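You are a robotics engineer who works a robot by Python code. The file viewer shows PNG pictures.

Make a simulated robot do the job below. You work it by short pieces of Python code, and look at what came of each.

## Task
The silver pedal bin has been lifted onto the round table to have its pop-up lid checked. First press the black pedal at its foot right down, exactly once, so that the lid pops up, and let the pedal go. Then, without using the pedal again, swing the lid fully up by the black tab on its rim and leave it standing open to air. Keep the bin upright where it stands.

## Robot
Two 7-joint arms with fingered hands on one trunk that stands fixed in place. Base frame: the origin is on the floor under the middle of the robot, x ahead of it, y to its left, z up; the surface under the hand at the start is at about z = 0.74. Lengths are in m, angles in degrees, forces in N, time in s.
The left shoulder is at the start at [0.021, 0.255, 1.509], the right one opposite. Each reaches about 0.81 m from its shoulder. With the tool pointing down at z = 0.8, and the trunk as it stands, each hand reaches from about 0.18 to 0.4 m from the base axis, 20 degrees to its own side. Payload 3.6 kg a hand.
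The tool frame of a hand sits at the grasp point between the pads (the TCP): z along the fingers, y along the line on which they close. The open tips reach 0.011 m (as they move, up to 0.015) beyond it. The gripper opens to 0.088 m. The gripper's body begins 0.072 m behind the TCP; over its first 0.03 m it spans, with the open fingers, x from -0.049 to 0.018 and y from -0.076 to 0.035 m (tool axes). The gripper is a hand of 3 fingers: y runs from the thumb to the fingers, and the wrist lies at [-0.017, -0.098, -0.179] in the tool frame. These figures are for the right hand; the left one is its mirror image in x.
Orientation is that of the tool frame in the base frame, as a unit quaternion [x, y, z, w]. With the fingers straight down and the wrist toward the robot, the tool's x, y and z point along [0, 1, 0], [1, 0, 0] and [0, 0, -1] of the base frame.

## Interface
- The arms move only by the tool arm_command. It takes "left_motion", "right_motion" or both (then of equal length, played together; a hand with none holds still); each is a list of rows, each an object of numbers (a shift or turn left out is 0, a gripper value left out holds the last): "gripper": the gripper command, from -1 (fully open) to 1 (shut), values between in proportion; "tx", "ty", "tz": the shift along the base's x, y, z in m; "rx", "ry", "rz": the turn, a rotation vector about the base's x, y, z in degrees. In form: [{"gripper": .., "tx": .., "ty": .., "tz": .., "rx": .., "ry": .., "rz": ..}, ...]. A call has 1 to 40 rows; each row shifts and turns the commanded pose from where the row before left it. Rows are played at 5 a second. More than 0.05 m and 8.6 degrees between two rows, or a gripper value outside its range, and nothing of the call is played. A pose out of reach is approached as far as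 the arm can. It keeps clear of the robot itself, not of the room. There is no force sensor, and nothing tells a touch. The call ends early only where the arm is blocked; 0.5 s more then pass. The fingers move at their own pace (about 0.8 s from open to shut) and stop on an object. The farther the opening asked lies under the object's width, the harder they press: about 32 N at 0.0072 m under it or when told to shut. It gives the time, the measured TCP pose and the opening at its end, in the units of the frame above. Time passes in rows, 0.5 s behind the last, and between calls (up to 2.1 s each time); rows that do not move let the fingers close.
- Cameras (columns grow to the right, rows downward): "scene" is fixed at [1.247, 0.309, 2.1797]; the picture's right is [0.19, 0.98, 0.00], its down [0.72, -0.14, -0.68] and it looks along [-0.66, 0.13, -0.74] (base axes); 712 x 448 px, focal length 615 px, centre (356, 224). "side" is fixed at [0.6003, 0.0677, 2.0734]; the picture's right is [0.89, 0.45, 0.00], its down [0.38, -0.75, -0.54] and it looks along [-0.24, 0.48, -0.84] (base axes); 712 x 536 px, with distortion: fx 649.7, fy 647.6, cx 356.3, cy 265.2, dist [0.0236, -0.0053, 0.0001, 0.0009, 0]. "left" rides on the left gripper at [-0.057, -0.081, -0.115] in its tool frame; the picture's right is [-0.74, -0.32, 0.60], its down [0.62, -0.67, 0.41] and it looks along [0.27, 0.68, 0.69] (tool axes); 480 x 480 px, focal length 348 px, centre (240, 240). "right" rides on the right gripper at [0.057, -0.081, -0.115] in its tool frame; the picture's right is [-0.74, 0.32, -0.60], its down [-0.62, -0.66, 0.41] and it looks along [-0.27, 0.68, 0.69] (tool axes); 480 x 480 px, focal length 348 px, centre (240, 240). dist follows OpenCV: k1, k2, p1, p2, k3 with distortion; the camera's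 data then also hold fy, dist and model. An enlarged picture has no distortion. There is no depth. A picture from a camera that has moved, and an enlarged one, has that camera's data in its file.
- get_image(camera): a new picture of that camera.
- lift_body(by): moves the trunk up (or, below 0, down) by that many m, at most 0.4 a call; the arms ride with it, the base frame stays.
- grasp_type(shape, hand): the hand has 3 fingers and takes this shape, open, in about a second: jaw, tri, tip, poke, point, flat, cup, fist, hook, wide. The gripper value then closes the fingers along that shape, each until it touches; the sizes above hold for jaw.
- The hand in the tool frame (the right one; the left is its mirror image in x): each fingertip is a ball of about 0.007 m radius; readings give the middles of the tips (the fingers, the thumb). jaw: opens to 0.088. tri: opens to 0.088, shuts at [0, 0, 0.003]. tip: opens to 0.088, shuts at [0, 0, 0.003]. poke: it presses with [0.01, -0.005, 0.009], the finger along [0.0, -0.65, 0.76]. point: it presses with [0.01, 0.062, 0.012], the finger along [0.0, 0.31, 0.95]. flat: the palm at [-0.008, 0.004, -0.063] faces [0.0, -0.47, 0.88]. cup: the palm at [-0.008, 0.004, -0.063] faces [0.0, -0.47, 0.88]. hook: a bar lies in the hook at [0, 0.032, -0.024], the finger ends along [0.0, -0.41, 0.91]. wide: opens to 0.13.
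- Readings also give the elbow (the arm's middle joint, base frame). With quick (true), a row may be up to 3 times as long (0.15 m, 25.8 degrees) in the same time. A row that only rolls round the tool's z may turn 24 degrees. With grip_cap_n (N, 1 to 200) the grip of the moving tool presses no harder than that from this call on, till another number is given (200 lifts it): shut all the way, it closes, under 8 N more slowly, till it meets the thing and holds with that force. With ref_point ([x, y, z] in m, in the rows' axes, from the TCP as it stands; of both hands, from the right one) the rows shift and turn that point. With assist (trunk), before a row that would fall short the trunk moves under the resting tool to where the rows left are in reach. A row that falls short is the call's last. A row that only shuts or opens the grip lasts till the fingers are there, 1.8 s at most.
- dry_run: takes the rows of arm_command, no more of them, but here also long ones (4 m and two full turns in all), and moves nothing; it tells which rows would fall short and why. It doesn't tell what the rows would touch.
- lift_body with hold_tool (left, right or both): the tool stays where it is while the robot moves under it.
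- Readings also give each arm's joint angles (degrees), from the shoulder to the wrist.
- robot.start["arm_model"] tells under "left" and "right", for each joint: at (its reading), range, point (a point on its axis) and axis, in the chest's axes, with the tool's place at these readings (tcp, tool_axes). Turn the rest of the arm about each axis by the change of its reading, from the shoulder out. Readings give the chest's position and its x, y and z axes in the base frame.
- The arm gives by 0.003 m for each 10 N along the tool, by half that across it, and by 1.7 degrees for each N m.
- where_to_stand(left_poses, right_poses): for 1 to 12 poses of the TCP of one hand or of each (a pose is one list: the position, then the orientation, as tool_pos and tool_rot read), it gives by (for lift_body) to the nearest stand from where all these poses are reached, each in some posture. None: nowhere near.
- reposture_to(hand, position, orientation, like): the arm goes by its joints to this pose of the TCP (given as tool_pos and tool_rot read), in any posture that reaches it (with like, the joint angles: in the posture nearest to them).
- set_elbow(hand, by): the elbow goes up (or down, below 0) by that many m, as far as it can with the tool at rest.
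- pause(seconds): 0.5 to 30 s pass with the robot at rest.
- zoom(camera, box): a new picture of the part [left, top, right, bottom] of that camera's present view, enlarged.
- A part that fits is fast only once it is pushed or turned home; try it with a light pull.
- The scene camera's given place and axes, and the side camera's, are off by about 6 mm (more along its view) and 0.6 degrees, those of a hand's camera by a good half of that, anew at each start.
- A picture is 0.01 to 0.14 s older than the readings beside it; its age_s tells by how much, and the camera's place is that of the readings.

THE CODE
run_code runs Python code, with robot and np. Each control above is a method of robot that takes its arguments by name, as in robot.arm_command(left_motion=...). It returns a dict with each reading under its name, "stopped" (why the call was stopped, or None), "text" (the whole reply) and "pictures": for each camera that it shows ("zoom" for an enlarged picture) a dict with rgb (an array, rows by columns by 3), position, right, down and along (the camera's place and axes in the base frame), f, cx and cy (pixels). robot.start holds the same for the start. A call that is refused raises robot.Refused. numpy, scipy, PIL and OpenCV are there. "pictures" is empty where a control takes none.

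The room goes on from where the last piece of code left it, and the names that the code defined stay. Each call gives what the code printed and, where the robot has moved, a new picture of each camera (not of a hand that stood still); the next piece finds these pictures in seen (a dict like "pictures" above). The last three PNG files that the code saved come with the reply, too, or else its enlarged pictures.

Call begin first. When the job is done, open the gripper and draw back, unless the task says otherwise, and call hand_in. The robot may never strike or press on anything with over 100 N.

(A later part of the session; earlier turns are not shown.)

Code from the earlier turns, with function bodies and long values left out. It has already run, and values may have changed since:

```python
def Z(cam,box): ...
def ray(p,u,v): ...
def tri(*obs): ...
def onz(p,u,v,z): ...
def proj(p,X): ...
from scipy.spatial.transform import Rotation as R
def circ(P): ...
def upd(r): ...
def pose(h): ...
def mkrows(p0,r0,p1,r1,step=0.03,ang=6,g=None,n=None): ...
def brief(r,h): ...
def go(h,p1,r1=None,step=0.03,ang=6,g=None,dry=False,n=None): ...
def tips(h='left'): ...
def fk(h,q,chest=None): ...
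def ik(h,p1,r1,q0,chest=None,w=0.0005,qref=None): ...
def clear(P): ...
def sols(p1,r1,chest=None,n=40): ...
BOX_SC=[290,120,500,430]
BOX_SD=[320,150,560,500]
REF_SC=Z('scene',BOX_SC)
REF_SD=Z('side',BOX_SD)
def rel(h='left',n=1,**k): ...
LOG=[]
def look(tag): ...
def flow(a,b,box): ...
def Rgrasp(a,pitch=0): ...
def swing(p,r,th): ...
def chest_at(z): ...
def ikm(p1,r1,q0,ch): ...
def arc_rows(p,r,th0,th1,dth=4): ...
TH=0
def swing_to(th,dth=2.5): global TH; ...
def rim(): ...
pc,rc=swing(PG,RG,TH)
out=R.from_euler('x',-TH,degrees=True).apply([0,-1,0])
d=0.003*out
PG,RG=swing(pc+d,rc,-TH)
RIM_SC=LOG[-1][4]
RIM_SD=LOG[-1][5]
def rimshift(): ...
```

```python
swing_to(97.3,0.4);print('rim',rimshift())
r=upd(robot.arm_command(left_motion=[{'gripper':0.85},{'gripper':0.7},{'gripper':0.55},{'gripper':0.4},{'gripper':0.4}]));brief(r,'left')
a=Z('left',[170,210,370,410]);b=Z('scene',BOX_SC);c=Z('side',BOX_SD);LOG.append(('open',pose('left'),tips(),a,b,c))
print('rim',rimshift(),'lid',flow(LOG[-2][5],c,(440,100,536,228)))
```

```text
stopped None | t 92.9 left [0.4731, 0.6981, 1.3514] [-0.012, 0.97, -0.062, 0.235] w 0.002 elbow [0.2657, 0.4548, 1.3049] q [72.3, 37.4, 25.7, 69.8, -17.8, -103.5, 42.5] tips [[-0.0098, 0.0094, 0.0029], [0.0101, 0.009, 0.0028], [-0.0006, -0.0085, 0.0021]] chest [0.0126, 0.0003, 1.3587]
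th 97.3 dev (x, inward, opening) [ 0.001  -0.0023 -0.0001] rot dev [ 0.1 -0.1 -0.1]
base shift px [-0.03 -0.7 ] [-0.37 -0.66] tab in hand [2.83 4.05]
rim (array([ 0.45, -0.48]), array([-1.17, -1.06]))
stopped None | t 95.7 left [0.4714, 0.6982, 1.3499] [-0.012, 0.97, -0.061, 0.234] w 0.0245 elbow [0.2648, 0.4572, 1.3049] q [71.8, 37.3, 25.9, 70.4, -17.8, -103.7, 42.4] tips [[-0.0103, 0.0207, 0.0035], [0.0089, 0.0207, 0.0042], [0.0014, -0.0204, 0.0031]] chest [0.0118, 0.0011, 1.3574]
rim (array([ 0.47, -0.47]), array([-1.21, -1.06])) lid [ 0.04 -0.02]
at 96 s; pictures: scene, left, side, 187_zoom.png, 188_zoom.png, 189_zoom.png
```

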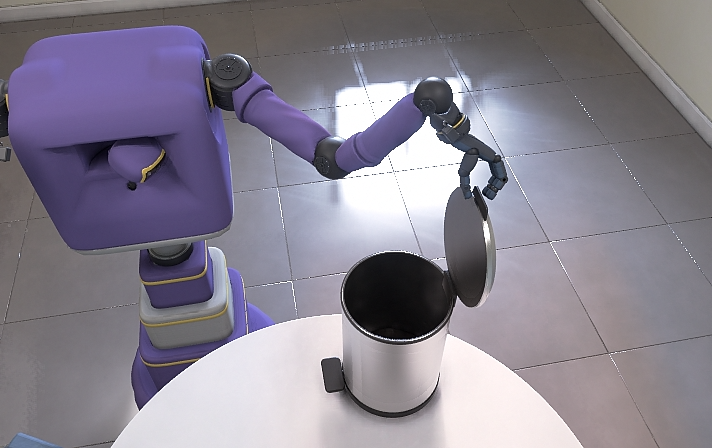

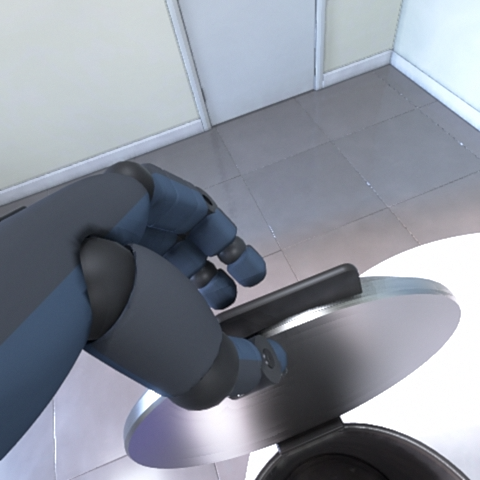

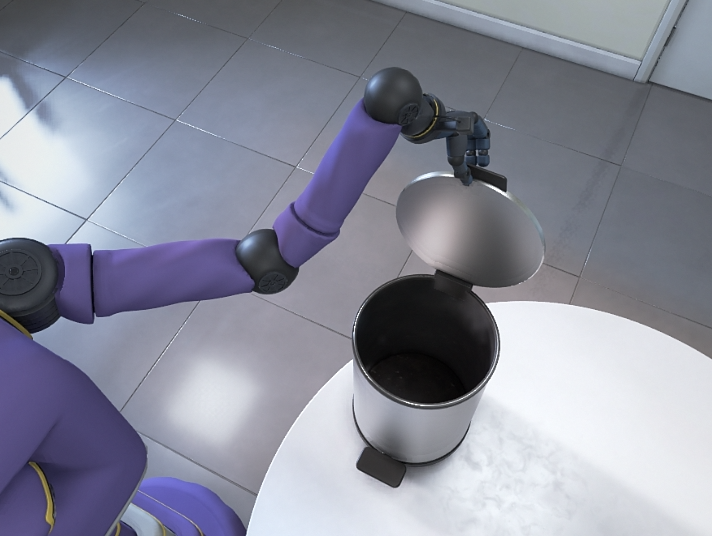

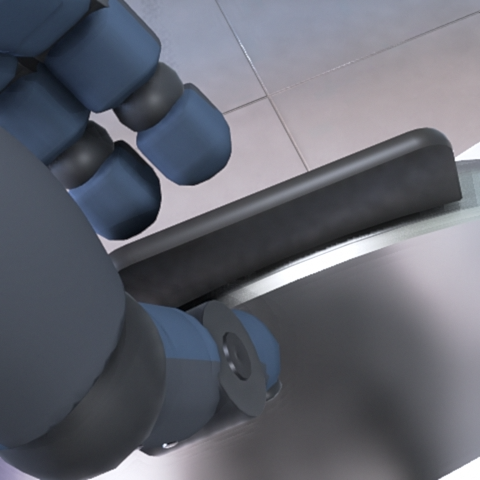

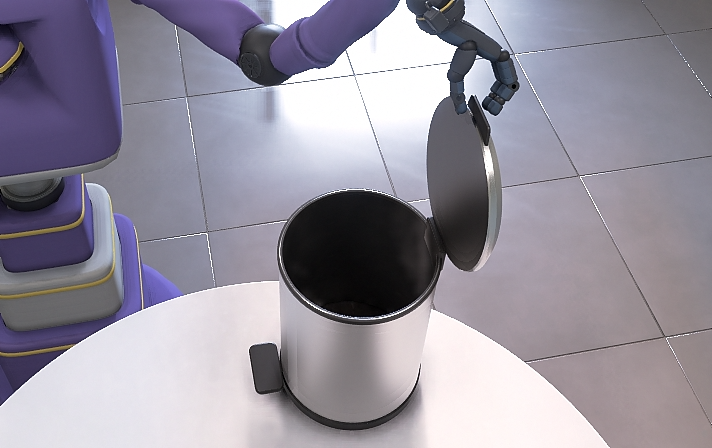

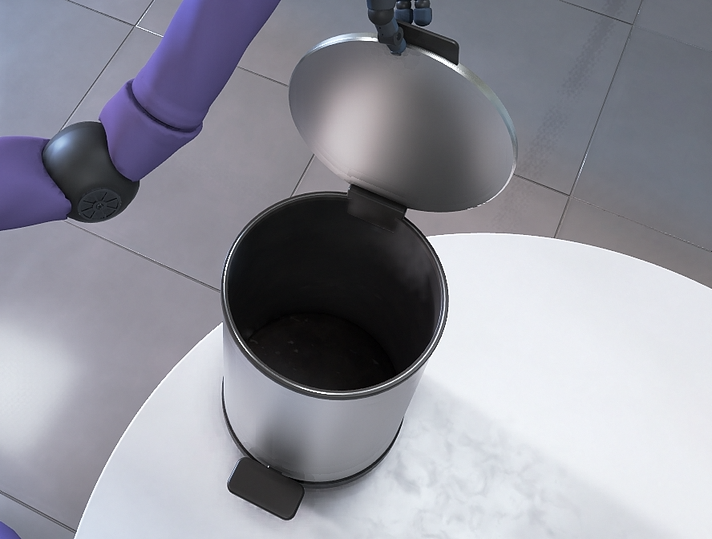

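```python
p,rr=pose('left')
go('left',p-0.05*rr.apply([0,0,1]),rr,step=0.01)
p2=np.array([0.37,0.56,1.47])
r=go('left',p2,rr,dry=True)
if 'every row is in reach' in r['text']:
    go('left',p2,rr,step=0.02)
    r=upd(robot.arm_command(left_motion=[{'gripper':-1}],grip_cap_n=200));brief(r,'left')
```

```text
stopped None | t 97.1 left [0.4482, 0.7059, 1.3923] [-0.011, 0.97, -0.062, 0.234] w 0.0245 elbow [0.2613, 0.4645, 1.3355] q [78.7, 40.1, 22.8, 68.7, -18.6, -107.4, 39.8] tips [[-0.0103, 0.0207, 0.0035], [0.0089, 0.0207, 0.0042], [0.0014, -0.0204, 0.0031]] chest [0.0116, 0.0011, 1.3574]
every row is in reach
left fingertips at the last pose, as now bent (base frame): [[0.382, 0.579, 1.47], [0.364, 0.578, 1.461], [0.371, 0.537, 1.471]]
stopped None | t 100.0 left [0.3713, 0.5574, 1.4729] [-0.016, 0.97, -0.06, 0.235] w 0.0245 elbow [0.3329, 0.3125, 1.4074] q [96.3, 7.5, 36.3, 99.7, -71.2, -115.5, 6.9] tips [[-0.0103, 0.0207, 0.0035], [0.0089, 0.0207, 0.0042], [0.0014, -0.0204, 0.0031]] chest [0.0136, -0.0008, 1.3574]
stopped None | t 105.1 left [0.3709, 0.5579, 1.4727] [-0.016, 0.97, -0.06, 0.235] w 0.0826 elbow [0.3352, 0.3126, 1.4085] q [96.3, 7.5, 36.3, 99.7, -71.1, -115.4, 6.9] tips [[-0.0098, 0.0504, 0.0037], [0.0102, 0.0511, 0.0031], [-0.0001, -0.0516, 0.0011]] chest [0.0136, -0.0007, 1.3574]
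at 105 s; pictures: scene, left, side
```

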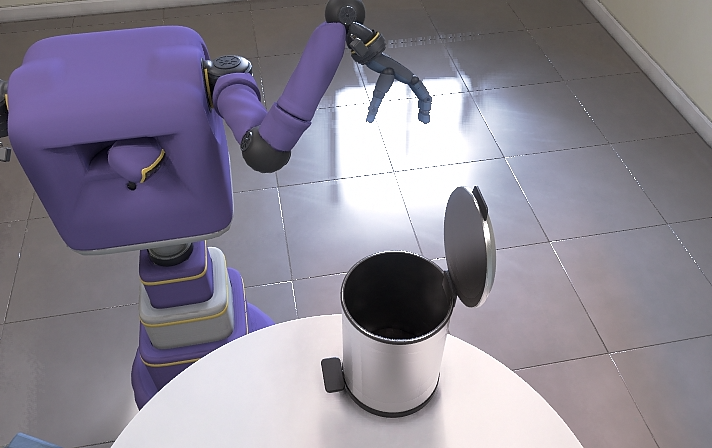

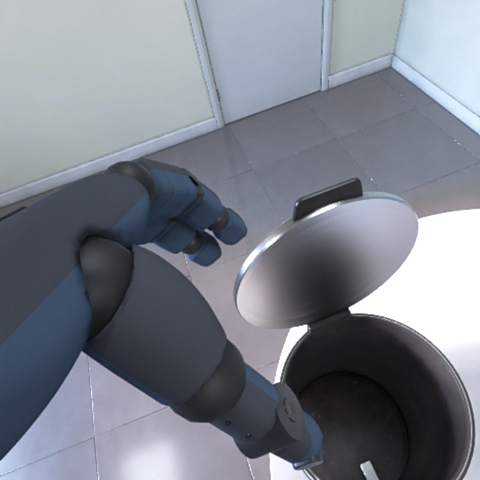

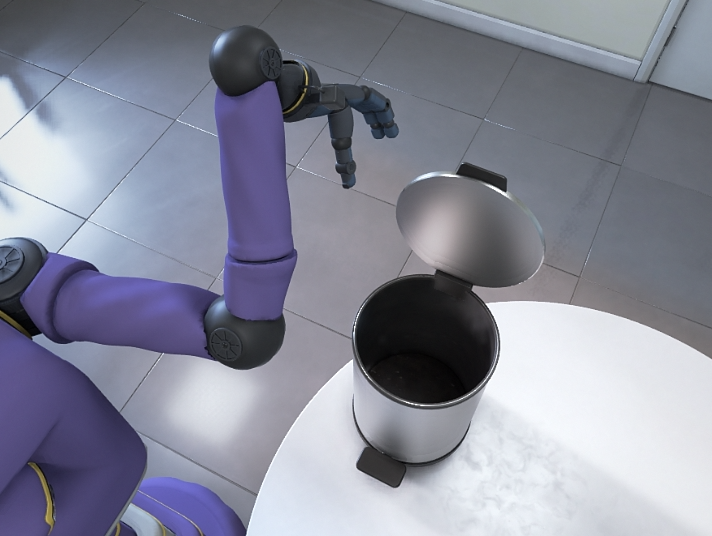

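```python
upd(robot.pause(seconds=5))
b=Z('scene',BOX_SC);c=Z('side',BOX_SD)
print('lid drift px',flow(LOG[-1][5],c,(440,100,536,228)),'base shift px',flow(REF_SC,b,(300,380,440,445)),flow(REF_SD,c,(300,420,420,500)))
X=(tri((b,472,96),(c,393,18))[0]+tri((b,489,130),(c,460,41))[0])/2
print('tab',X,'angle',np.degrees(np.arctan2(X[2]-1.099,0.666-X[1])).round(1))
```

```text
lid drift px [-0.03 -0.  ] base shift px [-0.05 -0.67] [-0.44 -0.65]
tab [0.48905 0.69515 1.36355] angle 96.3
at 110 s; pictures: scene, side, 197_zoom.png, 198_zoom.png
```

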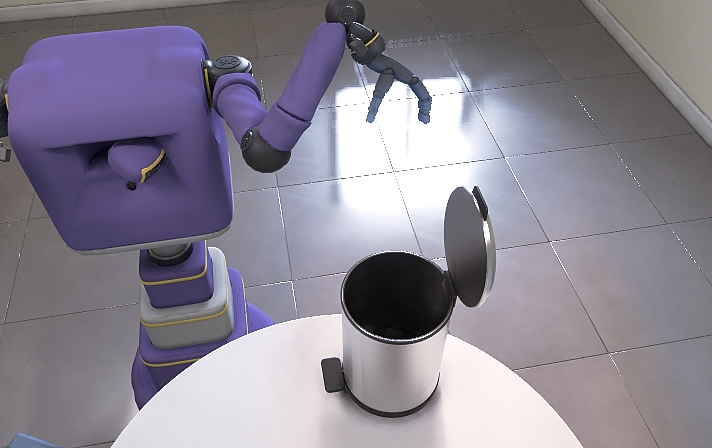

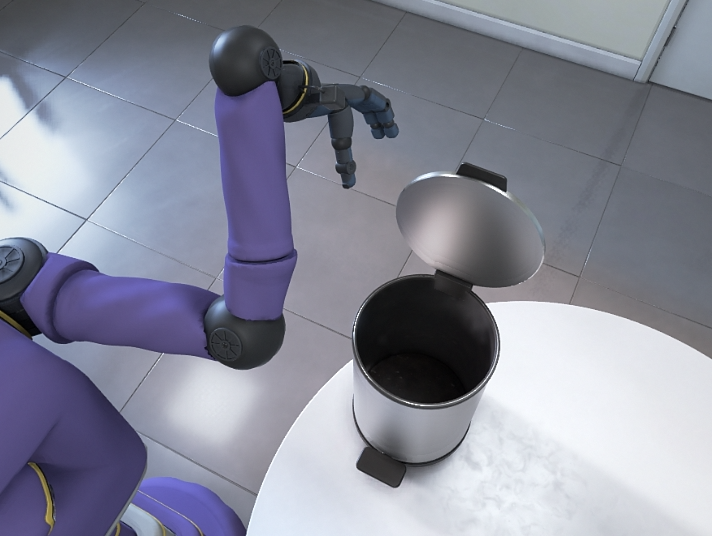

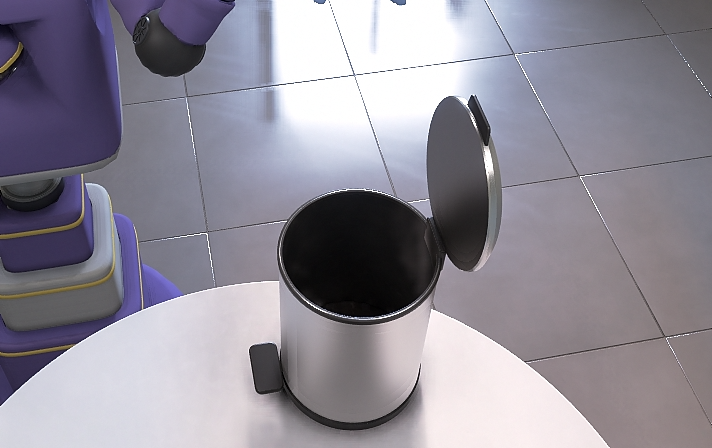

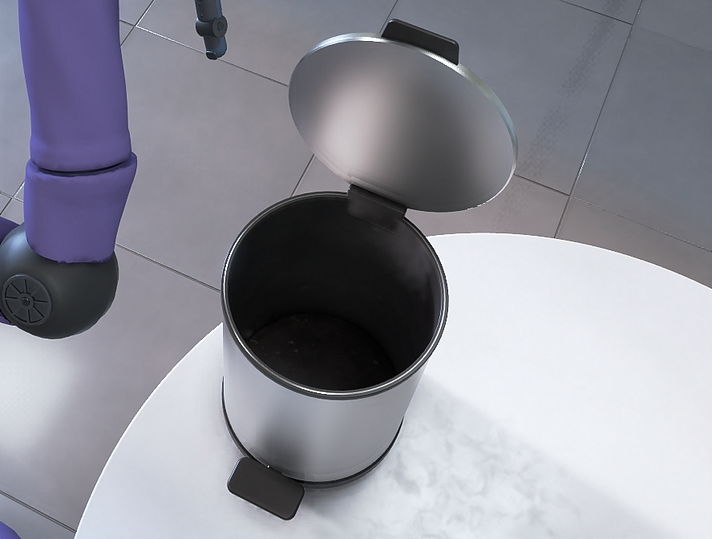

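Request:
hand_in()

```text
Handed in.
```

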